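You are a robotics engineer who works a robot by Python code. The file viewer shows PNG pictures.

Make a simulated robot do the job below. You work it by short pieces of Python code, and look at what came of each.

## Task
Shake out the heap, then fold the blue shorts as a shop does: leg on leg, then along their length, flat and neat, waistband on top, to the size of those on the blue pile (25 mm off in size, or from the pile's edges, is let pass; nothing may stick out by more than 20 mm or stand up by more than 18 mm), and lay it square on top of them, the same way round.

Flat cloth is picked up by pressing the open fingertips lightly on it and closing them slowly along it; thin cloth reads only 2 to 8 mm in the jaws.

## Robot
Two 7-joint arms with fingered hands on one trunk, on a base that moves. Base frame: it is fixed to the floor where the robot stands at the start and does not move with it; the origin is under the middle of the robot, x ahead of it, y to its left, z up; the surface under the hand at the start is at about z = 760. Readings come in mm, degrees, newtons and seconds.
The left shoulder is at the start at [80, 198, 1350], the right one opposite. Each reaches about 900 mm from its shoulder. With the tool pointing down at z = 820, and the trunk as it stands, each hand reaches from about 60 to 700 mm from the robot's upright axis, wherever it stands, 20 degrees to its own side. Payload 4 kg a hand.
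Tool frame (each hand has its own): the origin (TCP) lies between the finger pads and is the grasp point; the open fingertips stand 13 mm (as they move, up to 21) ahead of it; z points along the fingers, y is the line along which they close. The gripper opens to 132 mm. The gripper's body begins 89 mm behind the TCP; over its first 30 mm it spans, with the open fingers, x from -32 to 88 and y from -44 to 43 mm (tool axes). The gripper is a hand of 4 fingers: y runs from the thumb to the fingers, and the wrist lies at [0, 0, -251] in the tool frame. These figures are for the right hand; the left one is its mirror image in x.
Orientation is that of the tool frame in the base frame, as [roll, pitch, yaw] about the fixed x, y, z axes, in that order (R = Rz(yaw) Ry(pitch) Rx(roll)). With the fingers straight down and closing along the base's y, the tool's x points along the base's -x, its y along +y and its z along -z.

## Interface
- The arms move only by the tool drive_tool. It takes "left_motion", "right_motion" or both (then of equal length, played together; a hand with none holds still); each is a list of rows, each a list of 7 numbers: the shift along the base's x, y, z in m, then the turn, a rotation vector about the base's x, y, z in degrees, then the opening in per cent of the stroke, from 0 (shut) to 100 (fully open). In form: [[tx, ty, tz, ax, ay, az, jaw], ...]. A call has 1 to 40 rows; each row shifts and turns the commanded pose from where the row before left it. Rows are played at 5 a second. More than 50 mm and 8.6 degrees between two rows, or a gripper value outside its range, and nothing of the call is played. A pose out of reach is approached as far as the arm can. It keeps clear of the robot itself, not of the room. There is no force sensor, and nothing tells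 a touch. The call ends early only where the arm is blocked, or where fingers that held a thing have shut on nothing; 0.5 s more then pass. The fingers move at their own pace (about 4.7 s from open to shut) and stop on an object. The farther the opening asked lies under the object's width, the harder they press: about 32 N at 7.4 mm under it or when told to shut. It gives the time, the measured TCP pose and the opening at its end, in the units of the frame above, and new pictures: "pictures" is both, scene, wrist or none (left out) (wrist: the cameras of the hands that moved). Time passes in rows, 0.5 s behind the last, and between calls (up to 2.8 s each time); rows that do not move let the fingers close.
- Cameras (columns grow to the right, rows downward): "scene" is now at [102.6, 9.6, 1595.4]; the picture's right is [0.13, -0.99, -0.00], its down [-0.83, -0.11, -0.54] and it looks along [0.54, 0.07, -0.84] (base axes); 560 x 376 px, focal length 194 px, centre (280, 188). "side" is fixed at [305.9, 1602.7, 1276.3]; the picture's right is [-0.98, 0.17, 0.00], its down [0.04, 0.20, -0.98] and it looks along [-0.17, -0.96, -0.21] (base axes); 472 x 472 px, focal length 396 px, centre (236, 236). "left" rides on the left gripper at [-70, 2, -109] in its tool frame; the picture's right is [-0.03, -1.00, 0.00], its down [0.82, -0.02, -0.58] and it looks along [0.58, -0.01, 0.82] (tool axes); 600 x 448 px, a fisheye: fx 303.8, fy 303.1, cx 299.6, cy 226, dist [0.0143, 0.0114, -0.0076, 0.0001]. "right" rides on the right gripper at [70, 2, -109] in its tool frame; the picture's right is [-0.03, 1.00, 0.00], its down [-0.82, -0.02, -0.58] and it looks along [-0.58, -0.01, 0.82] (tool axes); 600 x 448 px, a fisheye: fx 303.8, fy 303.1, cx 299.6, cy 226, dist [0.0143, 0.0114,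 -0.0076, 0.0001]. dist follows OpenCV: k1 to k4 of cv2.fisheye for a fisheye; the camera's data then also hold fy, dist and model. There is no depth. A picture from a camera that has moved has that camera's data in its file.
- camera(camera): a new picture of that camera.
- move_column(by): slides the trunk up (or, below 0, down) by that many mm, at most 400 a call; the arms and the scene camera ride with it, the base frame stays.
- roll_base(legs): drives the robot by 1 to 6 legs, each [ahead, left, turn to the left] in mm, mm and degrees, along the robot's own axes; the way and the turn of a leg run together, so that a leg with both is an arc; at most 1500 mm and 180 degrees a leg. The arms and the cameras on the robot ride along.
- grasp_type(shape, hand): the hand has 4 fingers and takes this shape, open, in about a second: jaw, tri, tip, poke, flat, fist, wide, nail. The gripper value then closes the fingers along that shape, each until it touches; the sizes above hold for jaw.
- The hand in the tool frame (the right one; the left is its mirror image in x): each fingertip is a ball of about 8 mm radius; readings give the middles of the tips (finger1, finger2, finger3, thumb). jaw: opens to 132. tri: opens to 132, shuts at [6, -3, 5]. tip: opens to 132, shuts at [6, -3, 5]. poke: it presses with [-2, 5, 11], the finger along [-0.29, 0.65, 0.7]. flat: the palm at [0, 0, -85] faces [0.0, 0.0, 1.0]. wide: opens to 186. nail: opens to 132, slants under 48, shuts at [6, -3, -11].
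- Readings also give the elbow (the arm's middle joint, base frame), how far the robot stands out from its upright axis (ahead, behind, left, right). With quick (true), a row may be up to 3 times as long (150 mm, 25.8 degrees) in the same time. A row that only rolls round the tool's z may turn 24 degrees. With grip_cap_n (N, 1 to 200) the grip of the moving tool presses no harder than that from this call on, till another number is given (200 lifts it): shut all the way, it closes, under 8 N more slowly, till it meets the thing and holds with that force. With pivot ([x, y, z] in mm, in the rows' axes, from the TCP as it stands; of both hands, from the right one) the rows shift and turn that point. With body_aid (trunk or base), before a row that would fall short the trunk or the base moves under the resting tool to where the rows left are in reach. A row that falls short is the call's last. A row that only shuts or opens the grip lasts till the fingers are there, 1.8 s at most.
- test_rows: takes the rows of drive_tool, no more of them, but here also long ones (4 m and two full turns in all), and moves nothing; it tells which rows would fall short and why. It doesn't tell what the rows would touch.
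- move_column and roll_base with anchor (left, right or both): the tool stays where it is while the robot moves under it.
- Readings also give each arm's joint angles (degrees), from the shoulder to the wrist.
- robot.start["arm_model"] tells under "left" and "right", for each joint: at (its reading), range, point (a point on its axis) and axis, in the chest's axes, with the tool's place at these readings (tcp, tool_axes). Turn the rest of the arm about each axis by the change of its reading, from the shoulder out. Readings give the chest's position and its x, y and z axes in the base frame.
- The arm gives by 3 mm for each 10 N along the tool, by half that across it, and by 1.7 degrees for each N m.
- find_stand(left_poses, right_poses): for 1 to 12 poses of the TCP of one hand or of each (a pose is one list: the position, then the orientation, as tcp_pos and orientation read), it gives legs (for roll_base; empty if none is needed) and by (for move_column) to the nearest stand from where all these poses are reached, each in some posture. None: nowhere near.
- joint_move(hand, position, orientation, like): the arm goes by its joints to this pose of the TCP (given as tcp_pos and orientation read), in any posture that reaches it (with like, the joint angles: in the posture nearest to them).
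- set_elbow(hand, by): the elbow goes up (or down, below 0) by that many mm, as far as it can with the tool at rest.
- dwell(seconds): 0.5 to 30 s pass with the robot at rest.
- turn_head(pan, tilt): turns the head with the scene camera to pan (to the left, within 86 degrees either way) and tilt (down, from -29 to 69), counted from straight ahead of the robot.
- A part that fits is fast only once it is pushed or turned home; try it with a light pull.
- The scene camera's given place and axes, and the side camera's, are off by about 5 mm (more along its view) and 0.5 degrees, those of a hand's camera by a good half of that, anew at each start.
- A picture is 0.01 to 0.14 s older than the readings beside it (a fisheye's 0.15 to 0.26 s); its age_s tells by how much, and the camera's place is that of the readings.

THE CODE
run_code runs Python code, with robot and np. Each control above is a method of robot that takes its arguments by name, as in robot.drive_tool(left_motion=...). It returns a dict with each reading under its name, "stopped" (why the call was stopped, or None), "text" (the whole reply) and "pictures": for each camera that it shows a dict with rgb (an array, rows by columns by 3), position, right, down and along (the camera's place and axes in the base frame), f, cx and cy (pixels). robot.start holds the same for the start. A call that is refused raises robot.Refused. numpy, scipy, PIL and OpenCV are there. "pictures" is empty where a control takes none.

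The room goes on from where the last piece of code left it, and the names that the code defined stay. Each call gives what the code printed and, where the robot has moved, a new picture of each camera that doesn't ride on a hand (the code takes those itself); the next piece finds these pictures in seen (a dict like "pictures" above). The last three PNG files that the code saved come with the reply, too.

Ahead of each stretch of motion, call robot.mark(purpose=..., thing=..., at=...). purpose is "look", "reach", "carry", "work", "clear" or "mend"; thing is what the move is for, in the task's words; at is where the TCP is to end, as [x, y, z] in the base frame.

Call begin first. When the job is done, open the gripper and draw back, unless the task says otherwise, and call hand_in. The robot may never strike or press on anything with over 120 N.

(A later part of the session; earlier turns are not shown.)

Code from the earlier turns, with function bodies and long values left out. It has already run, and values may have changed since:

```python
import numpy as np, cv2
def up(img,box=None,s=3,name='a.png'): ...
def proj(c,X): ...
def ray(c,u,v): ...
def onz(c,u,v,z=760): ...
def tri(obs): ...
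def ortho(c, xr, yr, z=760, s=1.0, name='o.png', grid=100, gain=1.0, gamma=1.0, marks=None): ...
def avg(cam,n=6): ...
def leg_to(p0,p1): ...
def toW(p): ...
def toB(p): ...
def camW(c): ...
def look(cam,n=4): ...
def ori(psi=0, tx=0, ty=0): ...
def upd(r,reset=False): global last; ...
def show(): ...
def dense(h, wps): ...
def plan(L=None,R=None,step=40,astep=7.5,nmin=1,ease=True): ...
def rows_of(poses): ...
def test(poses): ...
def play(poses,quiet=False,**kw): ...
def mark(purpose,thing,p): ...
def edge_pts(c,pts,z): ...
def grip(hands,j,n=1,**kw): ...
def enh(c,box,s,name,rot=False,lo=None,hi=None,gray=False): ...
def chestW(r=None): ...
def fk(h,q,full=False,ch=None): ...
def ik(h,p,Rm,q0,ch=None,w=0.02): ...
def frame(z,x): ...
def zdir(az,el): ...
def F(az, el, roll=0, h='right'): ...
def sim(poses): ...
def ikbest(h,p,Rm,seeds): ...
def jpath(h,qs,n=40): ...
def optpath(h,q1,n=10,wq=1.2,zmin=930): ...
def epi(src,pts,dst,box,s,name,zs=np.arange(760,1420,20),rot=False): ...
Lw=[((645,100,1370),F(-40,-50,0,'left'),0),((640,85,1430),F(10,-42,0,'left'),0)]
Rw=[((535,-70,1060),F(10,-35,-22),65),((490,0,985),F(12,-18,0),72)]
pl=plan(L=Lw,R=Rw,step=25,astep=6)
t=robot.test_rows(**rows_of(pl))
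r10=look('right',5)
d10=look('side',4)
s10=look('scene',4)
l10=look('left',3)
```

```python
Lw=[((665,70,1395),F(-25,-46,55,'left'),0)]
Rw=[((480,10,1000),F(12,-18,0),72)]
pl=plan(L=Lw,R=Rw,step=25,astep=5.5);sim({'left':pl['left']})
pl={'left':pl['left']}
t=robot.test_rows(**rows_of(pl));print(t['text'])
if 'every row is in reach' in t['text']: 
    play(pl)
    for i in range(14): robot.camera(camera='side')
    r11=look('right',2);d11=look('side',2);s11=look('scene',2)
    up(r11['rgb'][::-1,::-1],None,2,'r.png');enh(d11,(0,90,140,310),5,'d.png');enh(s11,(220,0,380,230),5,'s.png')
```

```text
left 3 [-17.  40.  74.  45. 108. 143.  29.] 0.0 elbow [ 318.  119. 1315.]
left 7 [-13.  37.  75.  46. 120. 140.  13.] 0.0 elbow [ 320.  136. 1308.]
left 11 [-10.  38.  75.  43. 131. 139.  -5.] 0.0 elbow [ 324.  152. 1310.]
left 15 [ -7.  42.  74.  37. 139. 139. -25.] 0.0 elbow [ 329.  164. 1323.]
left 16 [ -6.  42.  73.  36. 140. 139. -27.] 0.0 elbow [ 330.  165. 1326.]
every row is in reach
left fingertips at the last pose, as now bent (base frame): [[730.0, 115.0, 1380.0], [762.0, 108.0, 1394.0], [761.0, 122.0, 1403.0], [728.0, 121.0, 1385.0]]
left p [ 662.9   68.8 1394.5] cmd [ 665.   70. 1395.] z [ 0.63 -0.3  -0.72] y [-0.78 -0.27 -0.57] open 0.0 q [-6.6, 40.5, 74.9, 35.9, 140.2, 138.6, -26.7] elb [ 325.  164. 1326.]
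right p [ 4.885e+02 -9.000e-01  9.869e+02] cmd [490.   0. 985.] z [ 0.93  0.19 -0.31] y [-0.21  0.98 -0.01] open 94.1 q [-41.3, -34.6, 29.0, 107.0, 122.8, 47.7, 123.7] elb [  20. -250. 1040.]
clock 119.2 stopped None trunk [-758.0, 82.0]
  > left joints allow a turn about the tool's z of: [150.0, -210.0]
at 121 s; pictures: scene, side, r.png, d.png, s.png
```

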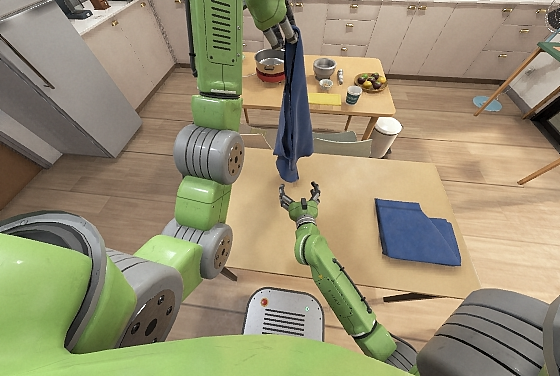

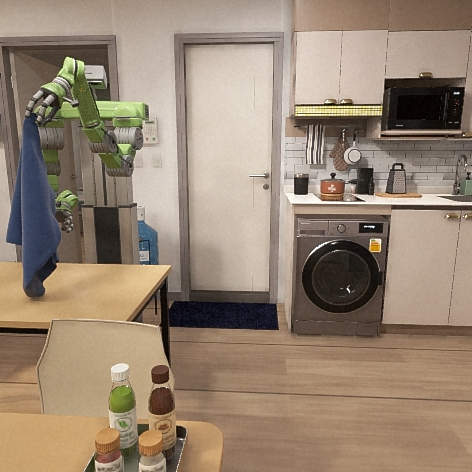

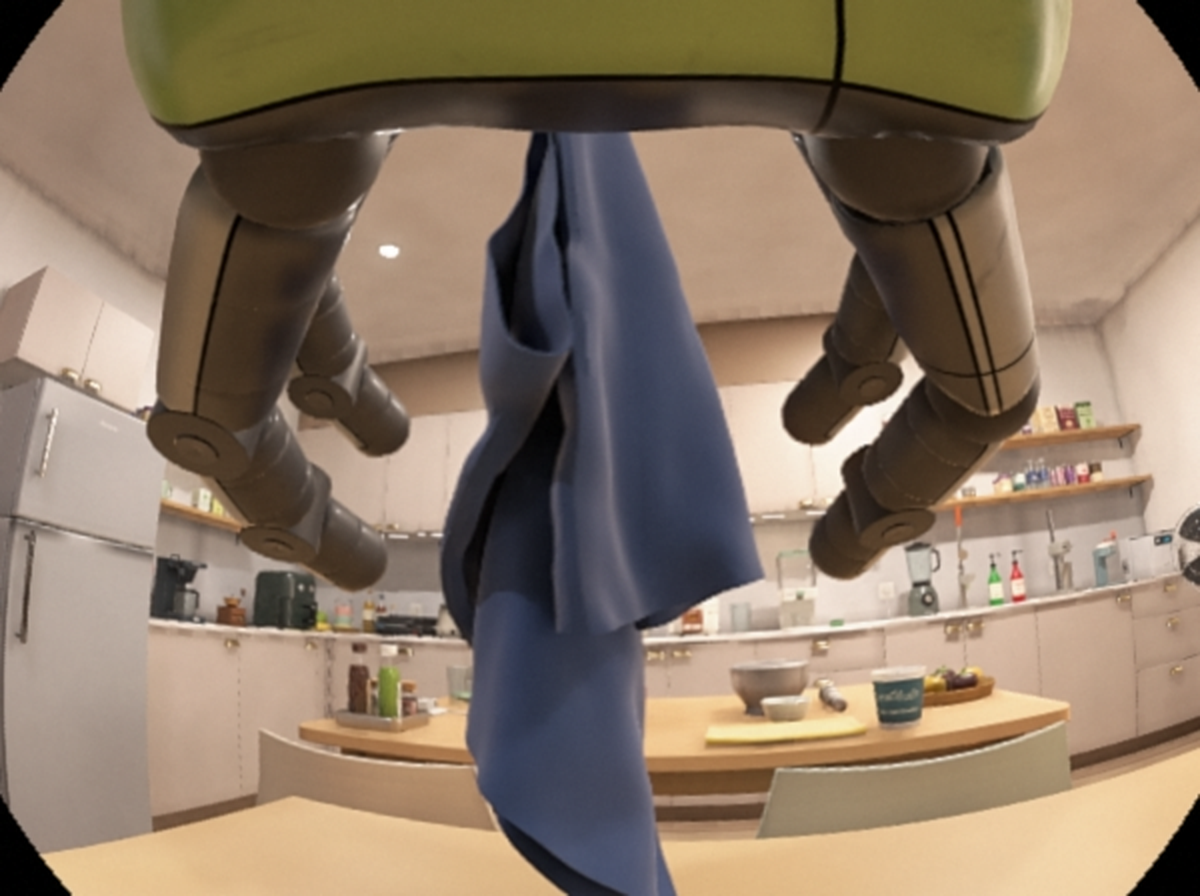

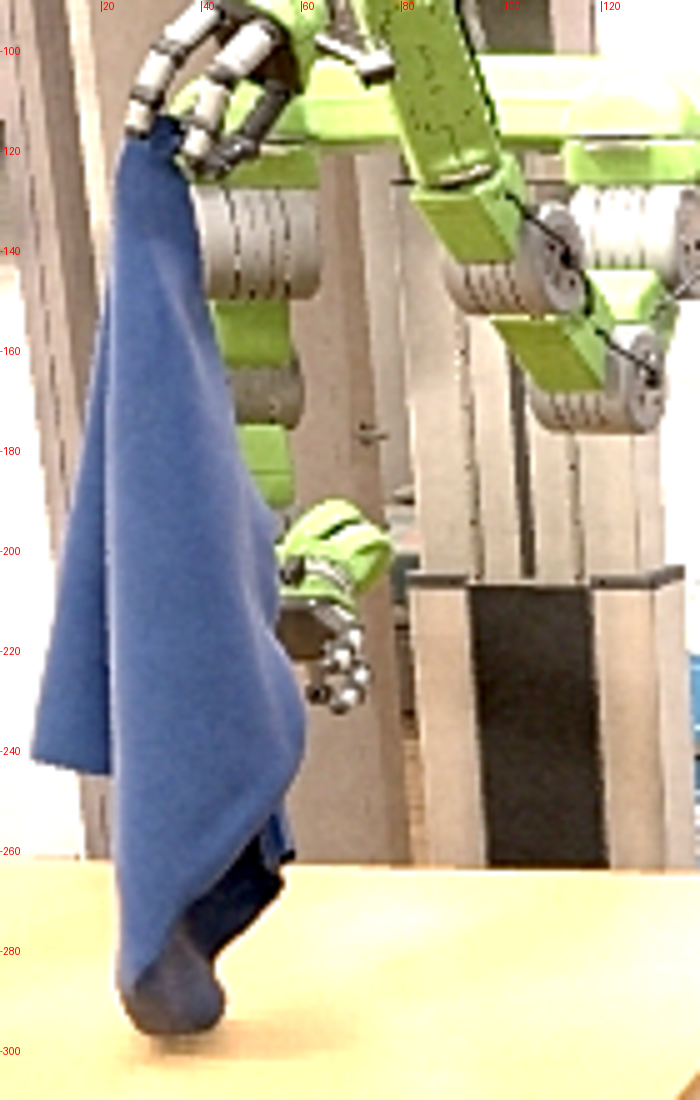

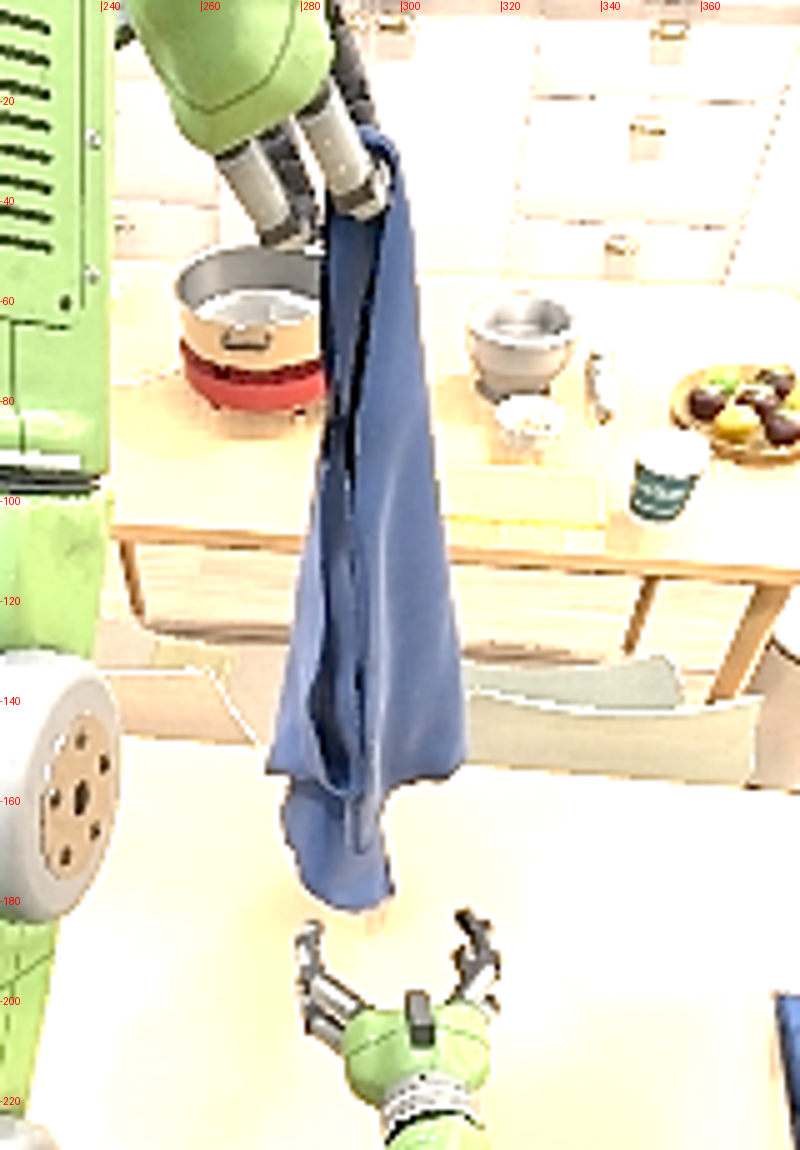

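```python
r11=look('right',5);s11=look('scene',5)
enh(r11,(260,120,400,395),4.3,'r.png',rot=True);enh(s11,(265,100,325,190),12,'s.png')
print('W2',tri([(r11,326,270),(s11,288,158)]))
print('H1',tri([(r11,320,132),(s11,292,170)]))
```

```text
W2 (array([ 579.28146776,   37.636569  , 1060.07009118]), [np.float64(0.9636940795848139), np.float64(0.9636940795848374)])
H1 (array([605.5464366 ,  29.7448441 , 953.90768343]), [np.float64(11.053868142453643), np.float64(11.053868142453597)])
at 124 s; pictures: r.png, s.png
```

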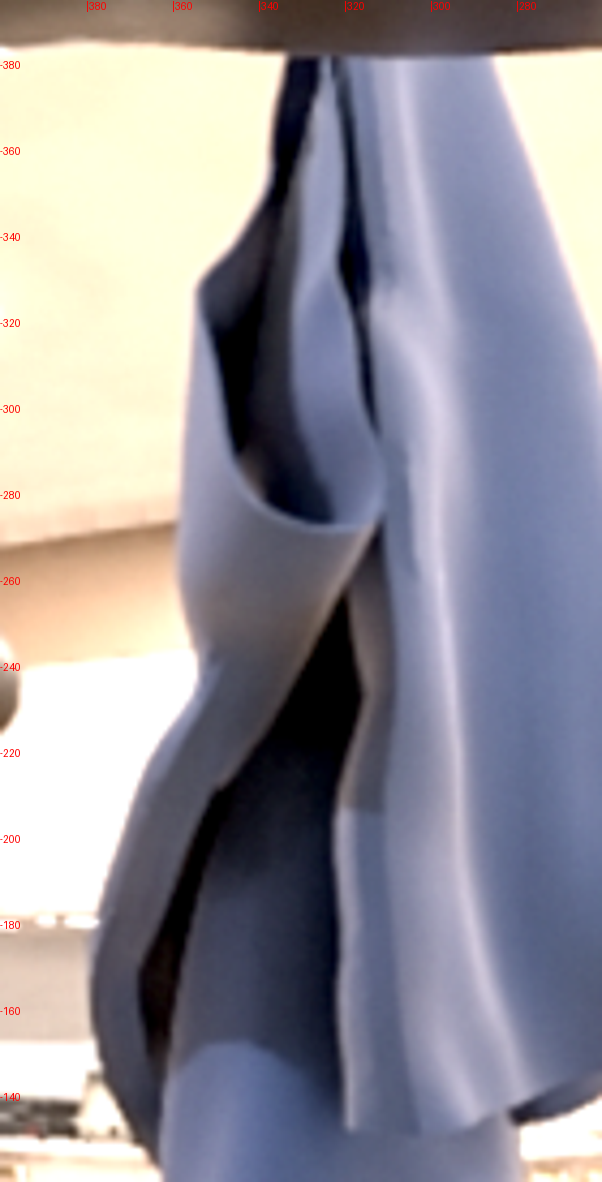

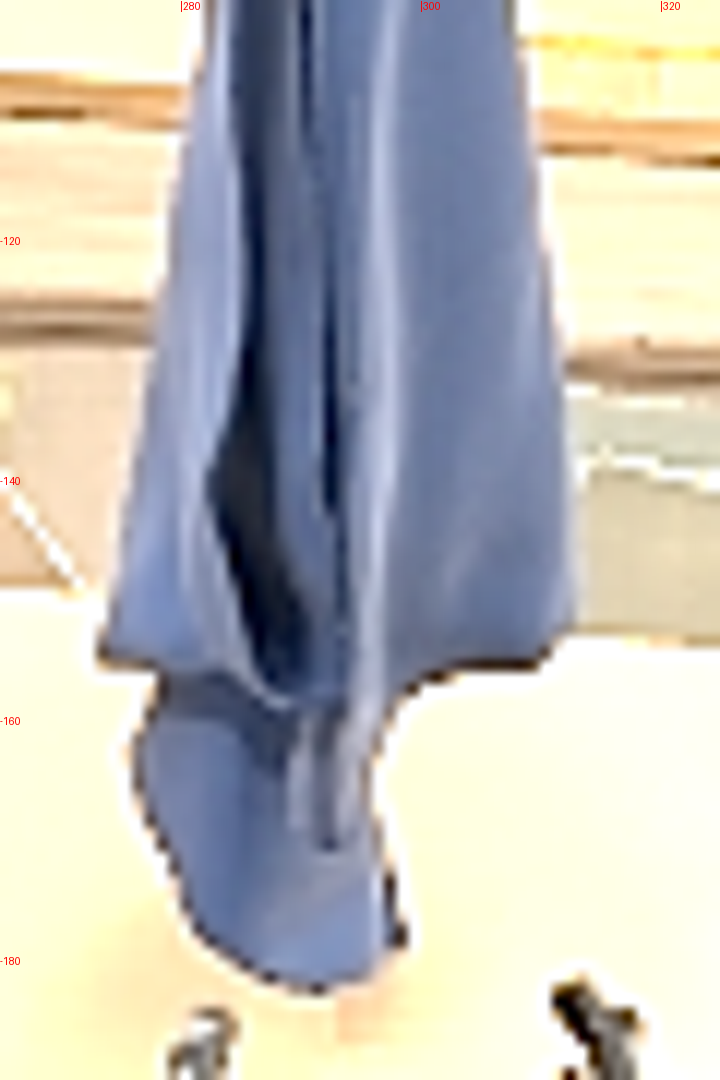

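```python
pl=plan(R=[((535,22,1078),F(20,-15),50)],step=25);sim(pl)
t=robot.test_rows(**rows_of(pl));print(t['text'])
if 'every row is in reach' in t['text']: 
    play(pl)
    r12=look('right',4);s12=look('scene',3)
    up(r12['rgb'][::-1,::-1],None,2,'r.png');enh(s12,(265,100,325,190),12,'s.png')
```

```text
right 3 [-34. -33.  37. 107. 143.  47. 102.] 0.0 elbow [  44. -224. 1043.]
right 5 [-32. -31.  40. 106. 151.  49.  93.] 0.0 elbow [  58. -213. 1045.]
every row is in reach
right fingertips at the last pose, as now bent (base frame): [[705.0, -30.0, 1061.0], [704.0, -19.0, 1095.0], [813.0, -9.0, 1096.0], [814.0, -17.0, 1060.0]]
left p [ 662.8   68.7 1394.9] cmd [ 665.   70. 1395.] z [ 0.63 -0.3  -0.72] y [-0.78 -0.27 -0.57] open 0.0 q [-6.6, 40.6, 75.0, 35.9, 140.1, 138.7, -26.6] elb [ 325.  164. 1326.]
right p [ 533.9   20.7 1079.6] cmd [ 535.   22. 1078.] z [ 0.91  0.32 -0.26] y [-0.34  0.94 -0.01] open 58.4 q [-32.3, -31.6, 40.5, 106.8, 149.4, 49.2, 93.1] elb [  56. -214. 1046.]
clock 128.2 stopped None trunk [-758.0, 82.0]
  > right joints allow a turn about the tool's z of: [80.0, -280.0]
at 129 s; pictures: scene, side, r.png, s.png
```

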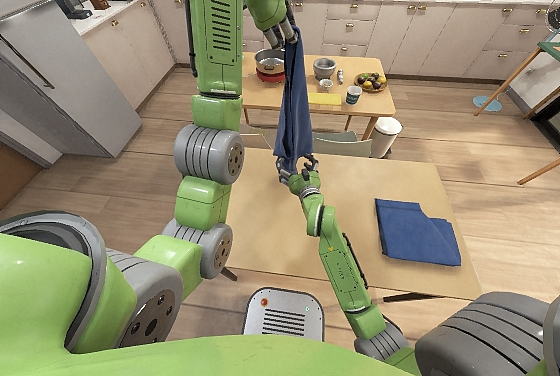

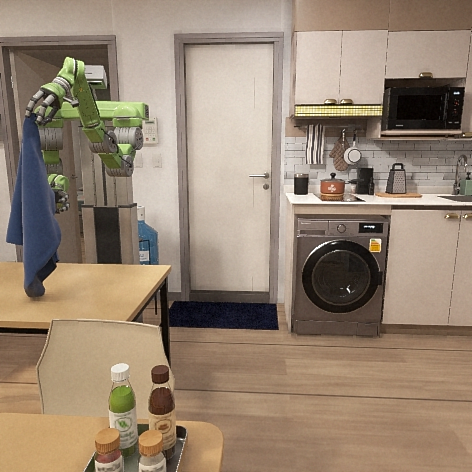

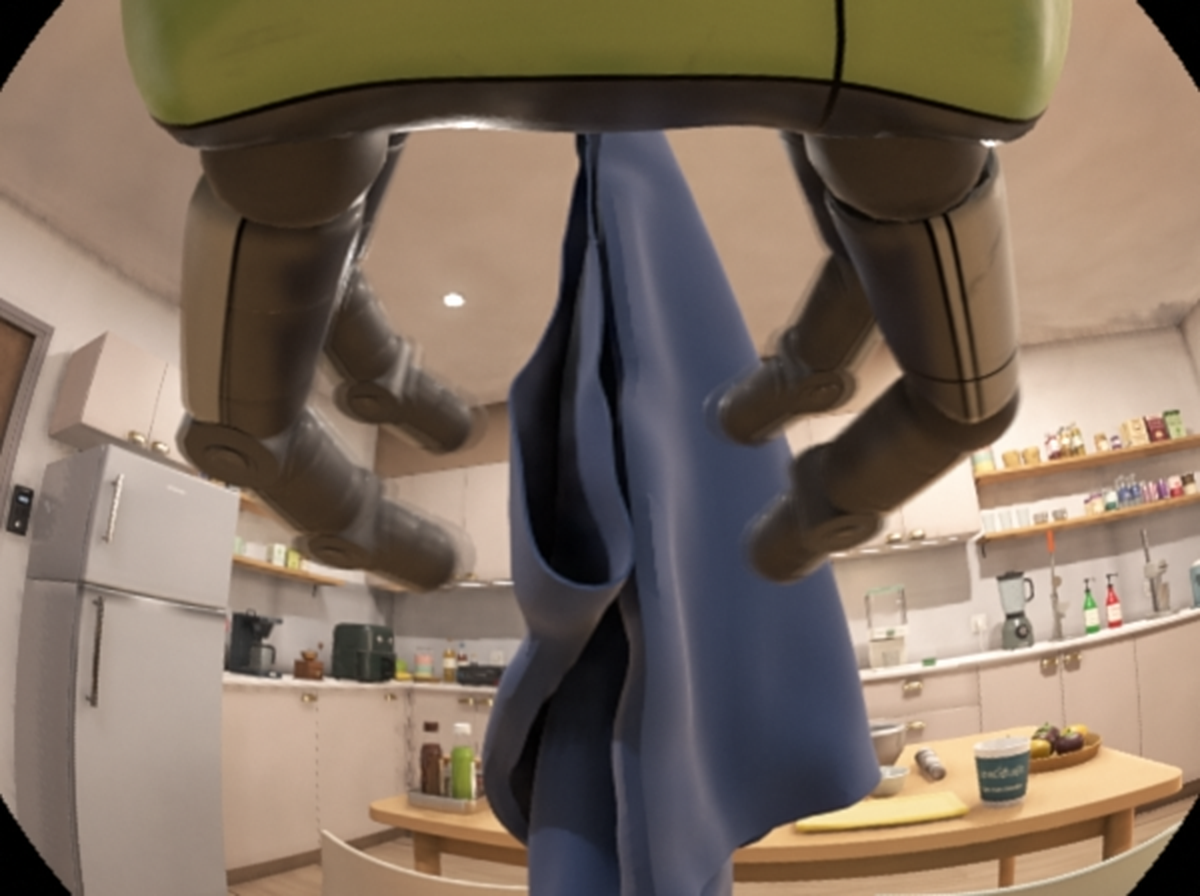

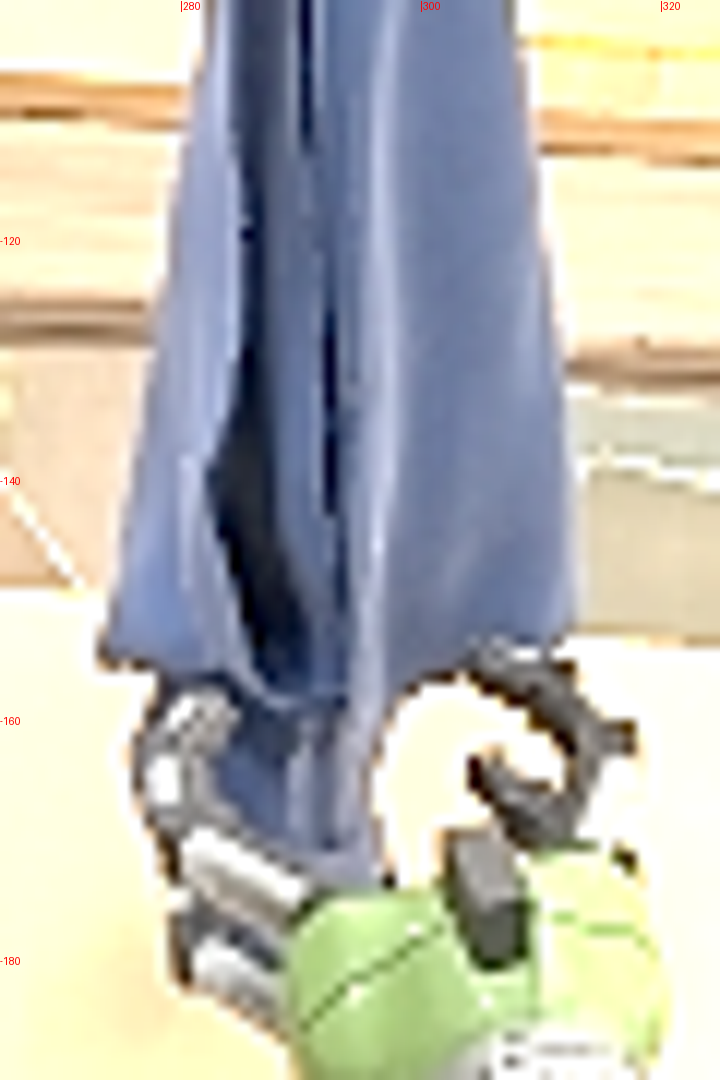

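```python
r12=look('right',4)
def U(x,y): return (600-x/2,448-y/2)
print('bottom',tri([(r11,324,273),(r12,*U(590,585))]))
print('right',tri([(r11,311,283),(r12,*U(633,552))]))
print('left kink',tri([(r11,354,328),(r12,*U(513,388))]))
print('fold shadow edge',tri([(r11,321,207),(r12,*U(617,742))]))
print('fold kink',tri([(r11,316,236),(r12,*U(632,655))]))
print('right top',tri([(r11,322,330),(r12,*U(600,380))]))
print('fold shoulder',tri([(r11,314,324),(r12,*U(625,410))]))
enh(r12,(250,60,370,330),4.3,'r.png',rot=True)
```

```text
bottom (array([ 572.27815379,   36.67872099, 1059.59943367]), [np.float64(1.6719004767797314), np.float64(1.6719004767797243)])
right (array([ 575.87533274,   26.18830255, 1068.70253209]), [np.float64(0.8297378244419986), np.float64(0.8297378244419314)])
left kink (array([ 589.25455691,   71.78641618, 1132.17800375]), [np.float64(0.7628592316175293), np.float64(0.7628592316176132)])
fold shadow edge (array([ 601.37862408,   40.74060073, 1013.23336978]), [np.float64(0.44252958931216274), np.float64(0.4425295893121708)])
fold kink (array([ 608.98335217,   37.90325919, 1040.84875777]), [np.float64(0.03011324016482668), np.float64(0.030113240164856926)])
right top (array([ 594.69792186,   41.18893847, 1132.25846284]), [np.float64(0.7331987505105628), np.float64(0.7331987505105767)])
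fold shoulder (array([ 582.65102791,   29.72953436, 1114.4082704 ]), [np.float64(0.1588940291091094), np.float64(0.15889402910908856)])
at 131 s; pictures: r.png
```

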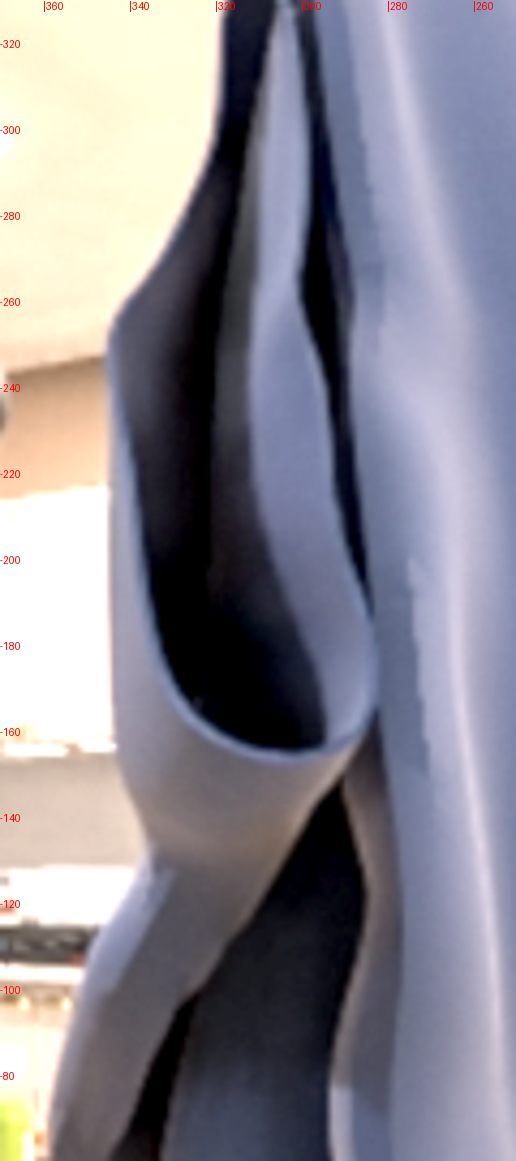

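```python
RT=F(17,-18);pT=np.array([591.5,45,1091.])
pl=plan(R=[(pT,RT,45)],step=22);pl['right']+=[(pT,RT,0)]*2
t=robot.test_rows(**rows_of(pl));print(t['text'])
if 'every row is in reach' in t['text']: 
    play(pl)
    r13=look('right',2);s13=look('scene',3)
    up(r13['rgb'][::-1,::-1],None,2,'r.png');enh(s13,(265,100,325,190),12,'s.png')
```

```text
every row is in reach
right fingertips at the last pose, as now bent (base frame): [[709.0, 34.0, 1074.0], [709.0, 44.0, 1108.0], [791.0, 49.0, 1108.0], [791.0, 37.0, 1073.0]]
left p [ 662.8   69.  1394.9] cmd [ 665.   70. 1395.] z [ 0.63 -0.3  -0.72] y [-0.78 -0.27 -0.57] open 0.0 q [-6.6, 40.5, 75.0, 35.9, 140.0, 138.8, -26.7] elb [ 325.  164. 1326.]
right p [ 590.1   44.  1092.5] cmd [ 591.5   45.  1091. ] z [ 0.91  0.28 -0.31] y [-0.29  0.96 -0.  ] open 0.0 q [-32.3, -18.9, 43.0, 95.5, 145.9, 57.9, 91.3] elb [ 118. -175. 1052.]
clock 137.8 stopped None trunk [-758.0, 82.0]
  > right joints allow a turn about the tool's z of: [80.0, -280.0]
at 138 s; pictures: scene, side, r.png, s.png
```

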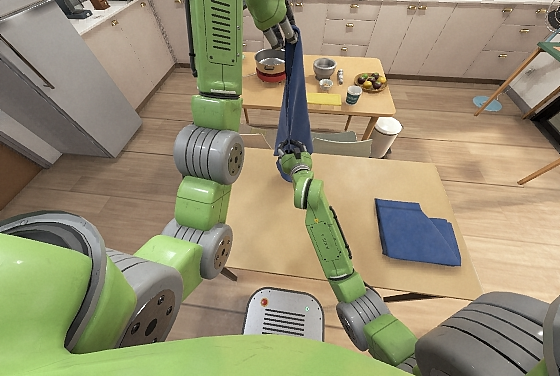

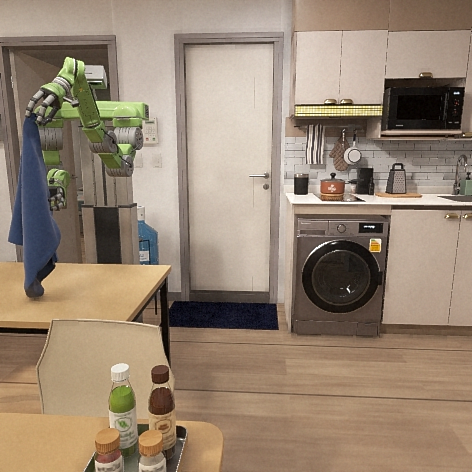

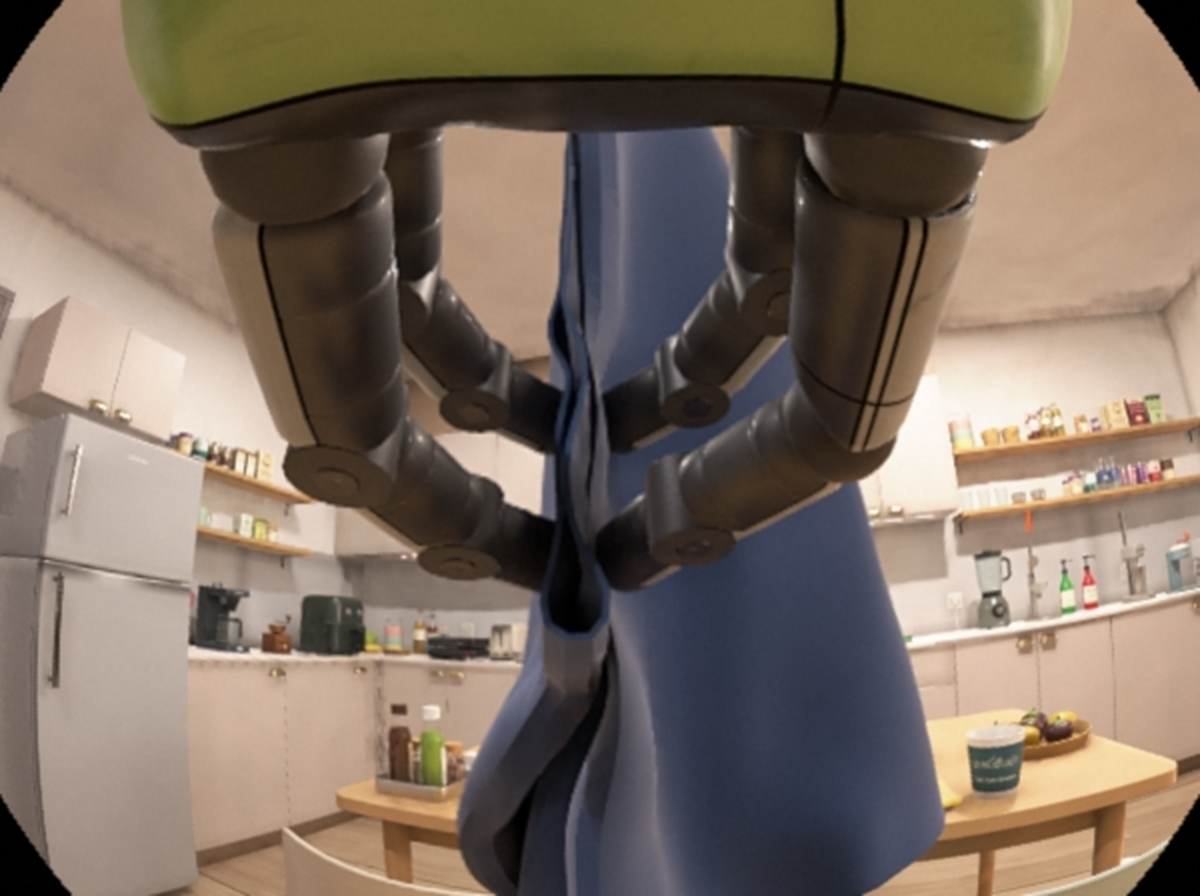

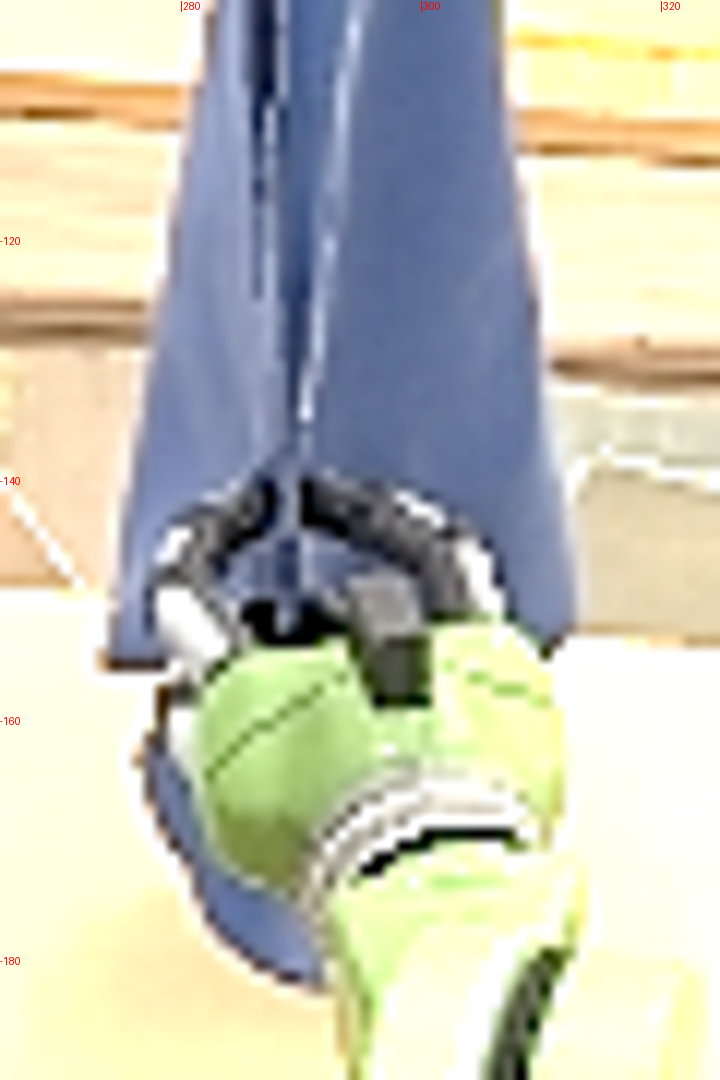

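```python
r13=look('right',6)
enh(r13,(260,60,370,330),4.4,'r.png',rot=True)
print(last['right_fingertips'],last['left_fingertips'])
```

```text
[[18.4, 11.2, 5.6], [-18.1, 10.2, 6.1], [-18.2, -5.5, 6.6], [17.9, -4.4, 4.7]] [[-18.5, 7.7, 6.6], [17.9, 7.6, 5.7], [18.6, -9.4, 7.0], [-18.6, -0.9, 4.4]]
at 141 s; pictures: r.png
```

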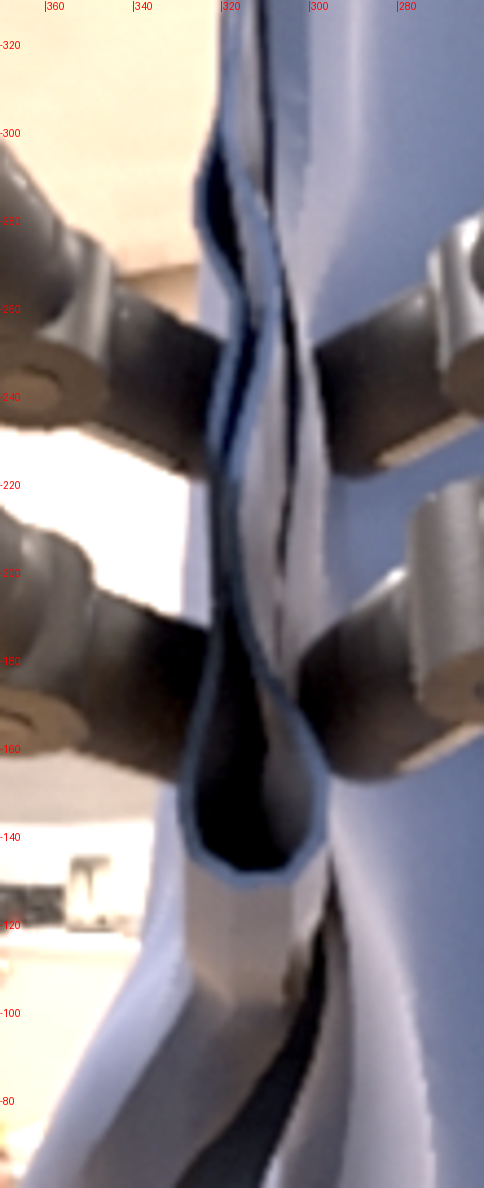

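```python
mark('work','shake out the heap',(535,20,1110))
pl=plan(R=[((540,22,1108),F(15,-22,-5),0)],step=22)
t=robot.test_rows(**rows_of(pl));print(t['text'])
if 'every row is in reach' in t['text']: 
    play(pl)
    for i in range(4): robot.camera(camera='side')
    r13=look('right',3);s13=look('scene',3)
    up(r13['rgb'][::-1,::-1],None,2,'r.png');enh(s13,(265,100,325,190),12,'s.png');enh(r13,(260,60,370,330),4.4,'r2.png',rot=True)
```

```text
every row is in reach
right fingertips at the last pose, as now bent (base frame): [[751.0, -21.0, 1090.0], [748.0, -7.0, 1123.0], [765.0, -6.0, 1125.0], [767.0, -21.0, 1092.0]]
left p [ 663.    68.9 1394.7] cmd [ 665.   70. 1395.] z [ 0.63 -0.3  -0.72] y [-0.78 -0.27 -0.57] open 0.0 q [-6.6, 40.5, 75.0, 35.9, 140.1, 138.7, -26.7] elb [ 325.  164. 1326.]
right p [ 538.9   20.8 1109.7] cmd [ 540.   22. 1108.] z [ 0.9   0.24 -0.37] y [-0.29  0.95 -0.09] open 0.0 q [-35.2, -28.3, 49.1, 104.7, 138.9, 71.0, 83.8] elb [  90. -192. 1057.]
clock 142.5 stopped None trunk [-758.0, 82.0]
  > right joints allow a turn about the tool's z of: [90.0, -270.0]
at 144 s; pictures: scene, side, r.png, s.png, r2.png
```

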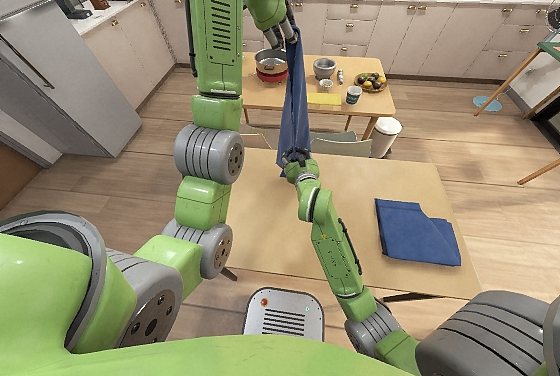

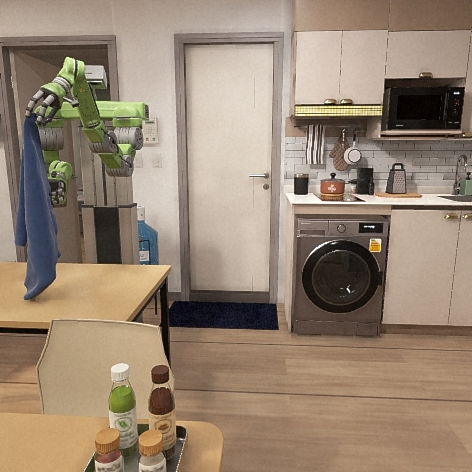

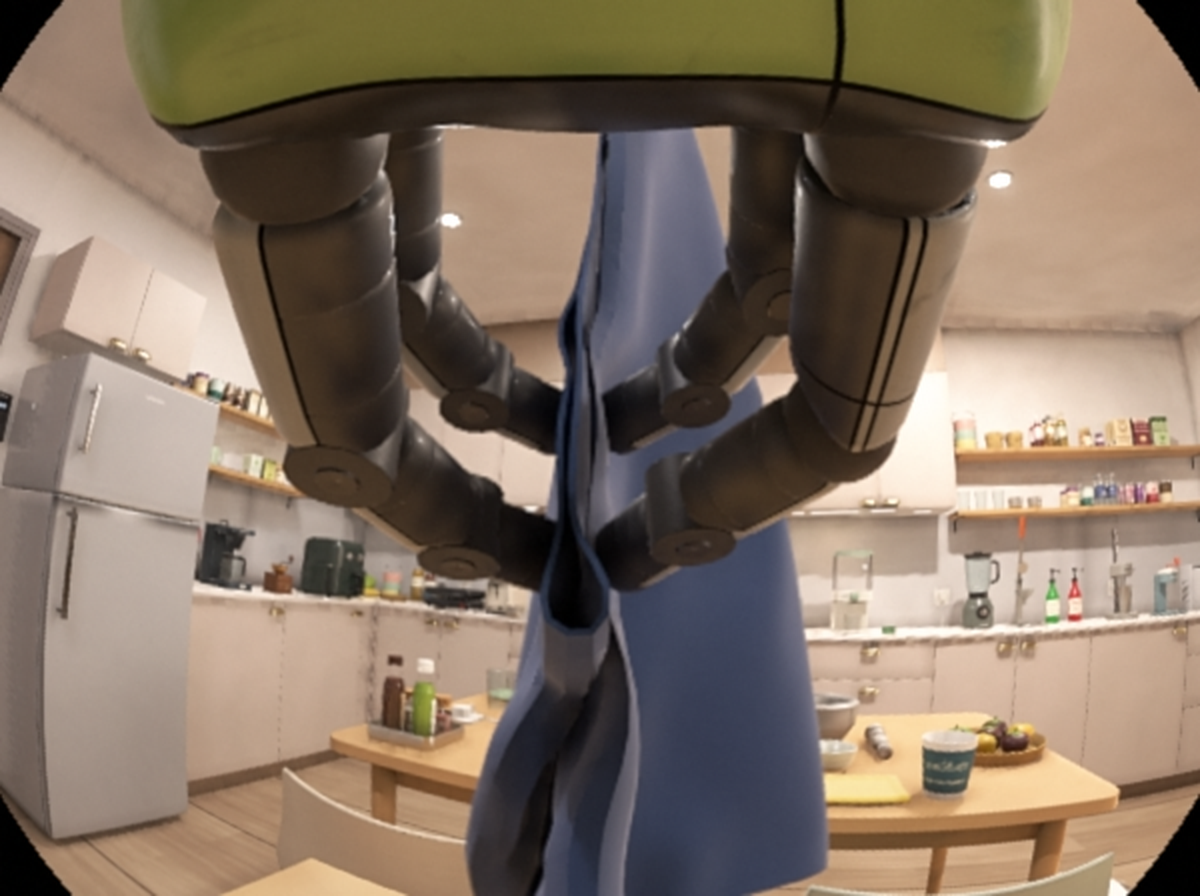

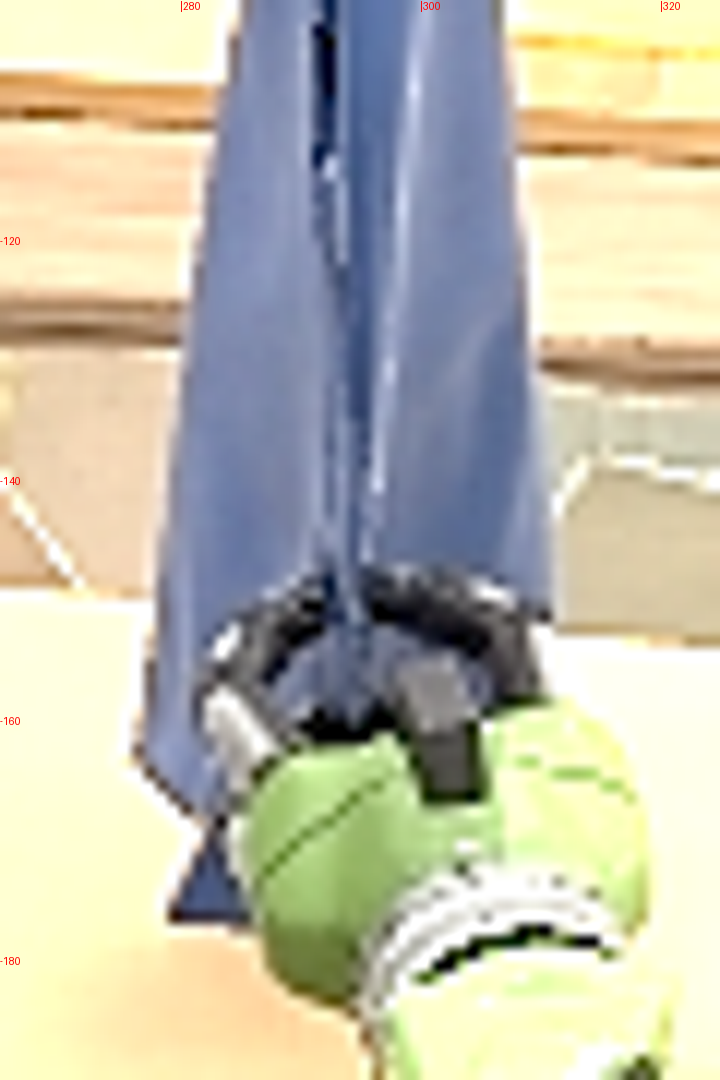

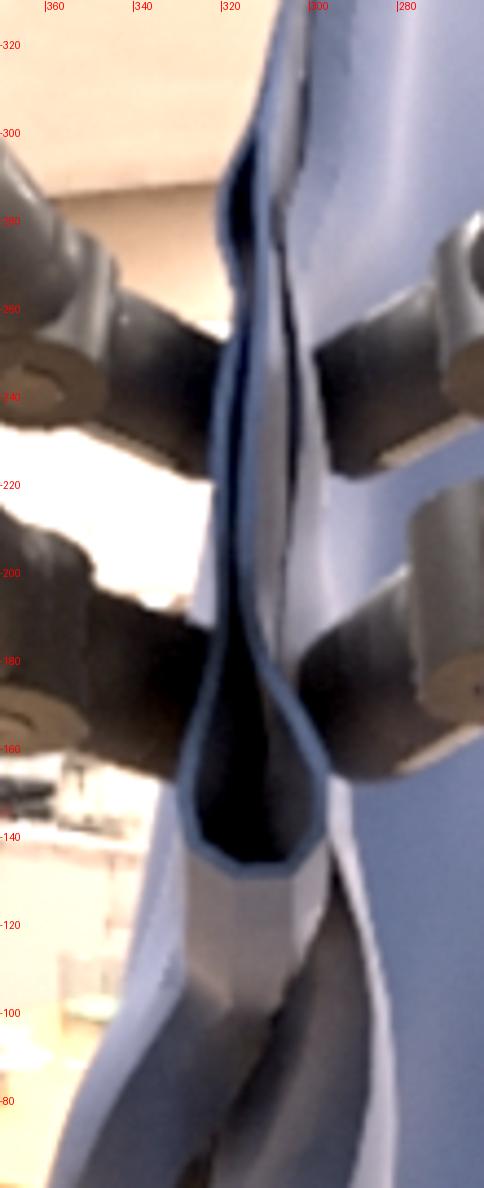

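```python
mark('mend','other waistband corner of the shorts',(585,48,1085))
grip(['right'],42,1)
for i in range(16): robot.camera(camera='side')
r14=look('right',3);s14=look('scene',3)
up(r14['rgb'][::-1,::-1],None,2,'r.png');enh(s14,(265,100,325,190),12,'s.png');enh(r14,(260,60,370,330),4.4,'r2.png',rot=True)
```

```text
left p [ 663.    68.9 1394.9] cmd [ 665.   70. 1395.] z [ 0.63 -0.3  -0.72] y [-0.78 -0.27 -0.57] open 0.0 q [-6.6, 40.6, 75.0, 35.9, 140.0, 138.7, -26.6] elb [ 325.  164. 1326.]
right p [ 538.8   20.9 1109.7] cmd [ 540.   22. 1108.] z [ 0.9   0.24 -0.37] y [-0.29  0.95 -0.08] open 56.3 q [-35.3, -28.3, 49.1, 104.7, 138.9, 70.9, 83.9] elb [  89. -193. 1057.]
clock 145.1 stopped None trunk [-758.0, 82.0]
  > right joints allow a turn about the tool's z of: [90.0, -270.0]
at 147 s; pictures: scene, side, r.png, s.png, r2.png
```

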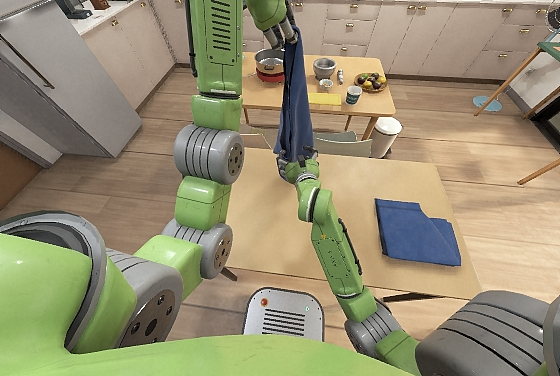

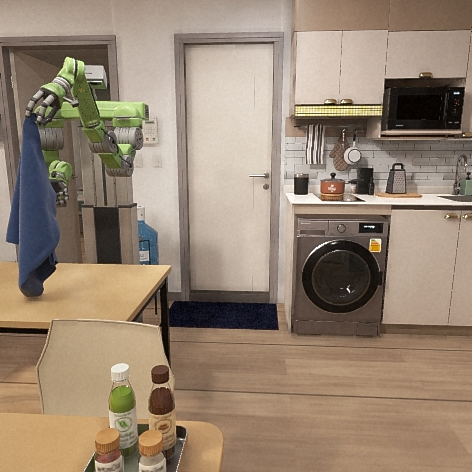

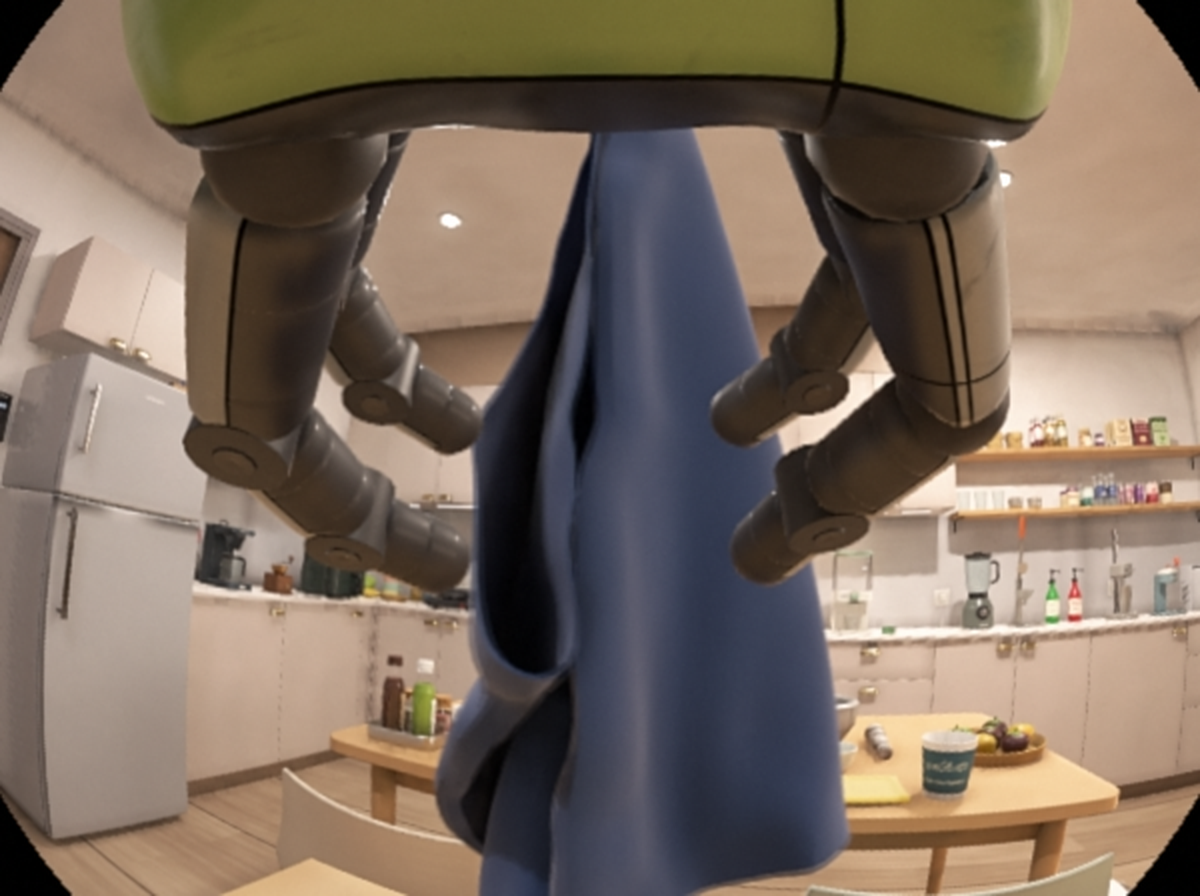

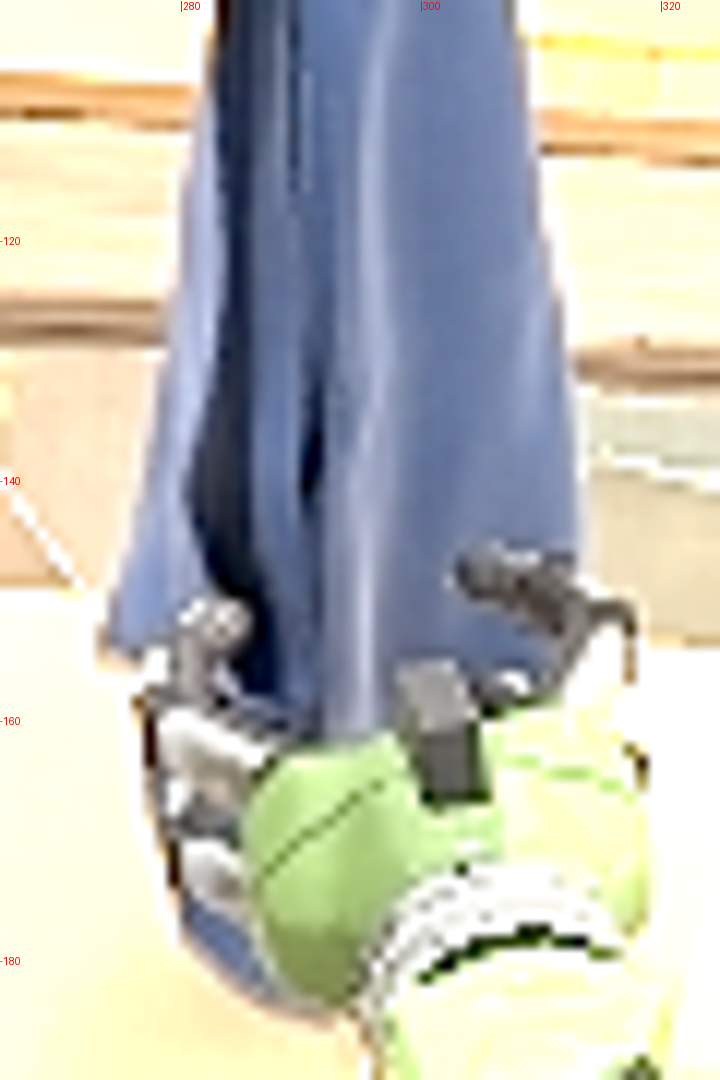

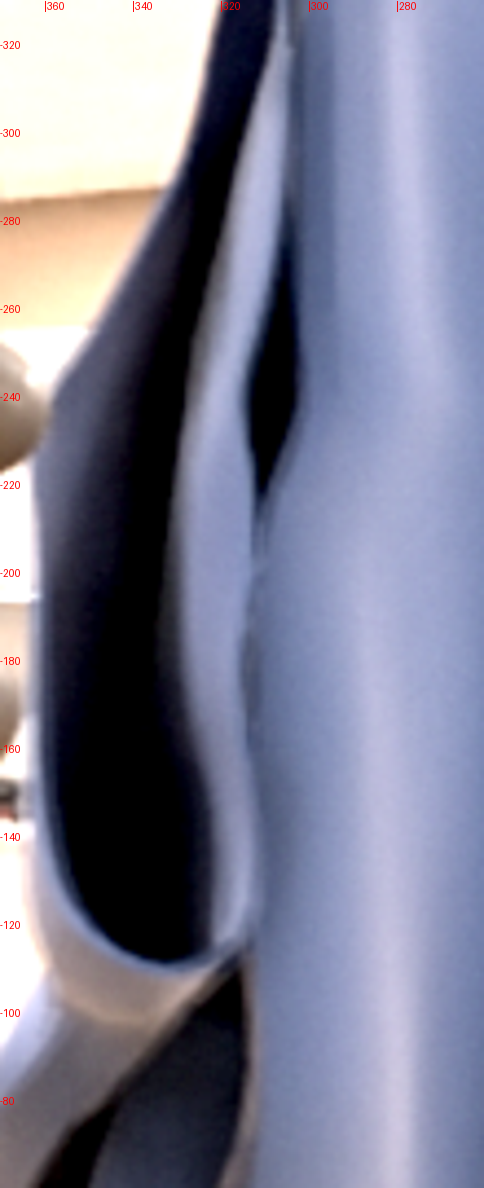

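```python
pl=plan(R=[((552,34,1058),F(8,-20,0),42)],step=25)
t=robot.test_rows(**rows_of(pl));print(t['text'])
if 'every row is in reach' in t['text']: 
    play(pl)
    for i in range(4): robot.camera(camera='side')
    r15=look('right',4)
    up(r15['rgb'][::-1,::-1],None,2,'r.png');enh(r15,(250,120,380,390),4.4,'r2.png',rot=True)
```

```text
every row is in reach
right fingertips at the last pose, as now bent (base frame): [[716.0, -2.0, 1041.0], [717.0, 10.0, 1075.0], [789.0, 2.0, 1075.0], [787.0, -10.0, 1041.0]]
left p [ 662.8   69.  1394.9] cmd [ 665.   70. 1395.] z [ 0.63 -0.3  -0.72] y [-0.78 -0.27 -0.57] open 0.0 q [-6.6, 40.5, 75.0, 35.9, 140.0, 138.8, -26.7] elb [ 325.  164. 1326.]
right p [ 550.8   33.  1059.5] cmd [ 552.   34. 1058.] z [ 0.93  0.13 -0.34] y [-0.14  0.99 -0.  ] open 56.0 q [-40.9, -22.7, 40.1, 98.6, 124.2, 65.3, 108.2] elb [  92. -188. 1045.]
clock 151.5 stopped None trunk [-758.0, 82.0]
  > right joints allow a turn about the tool's z of: [70.0, -300.0]
at 152 s; pictures: scene, side, r.png, r2.png
```

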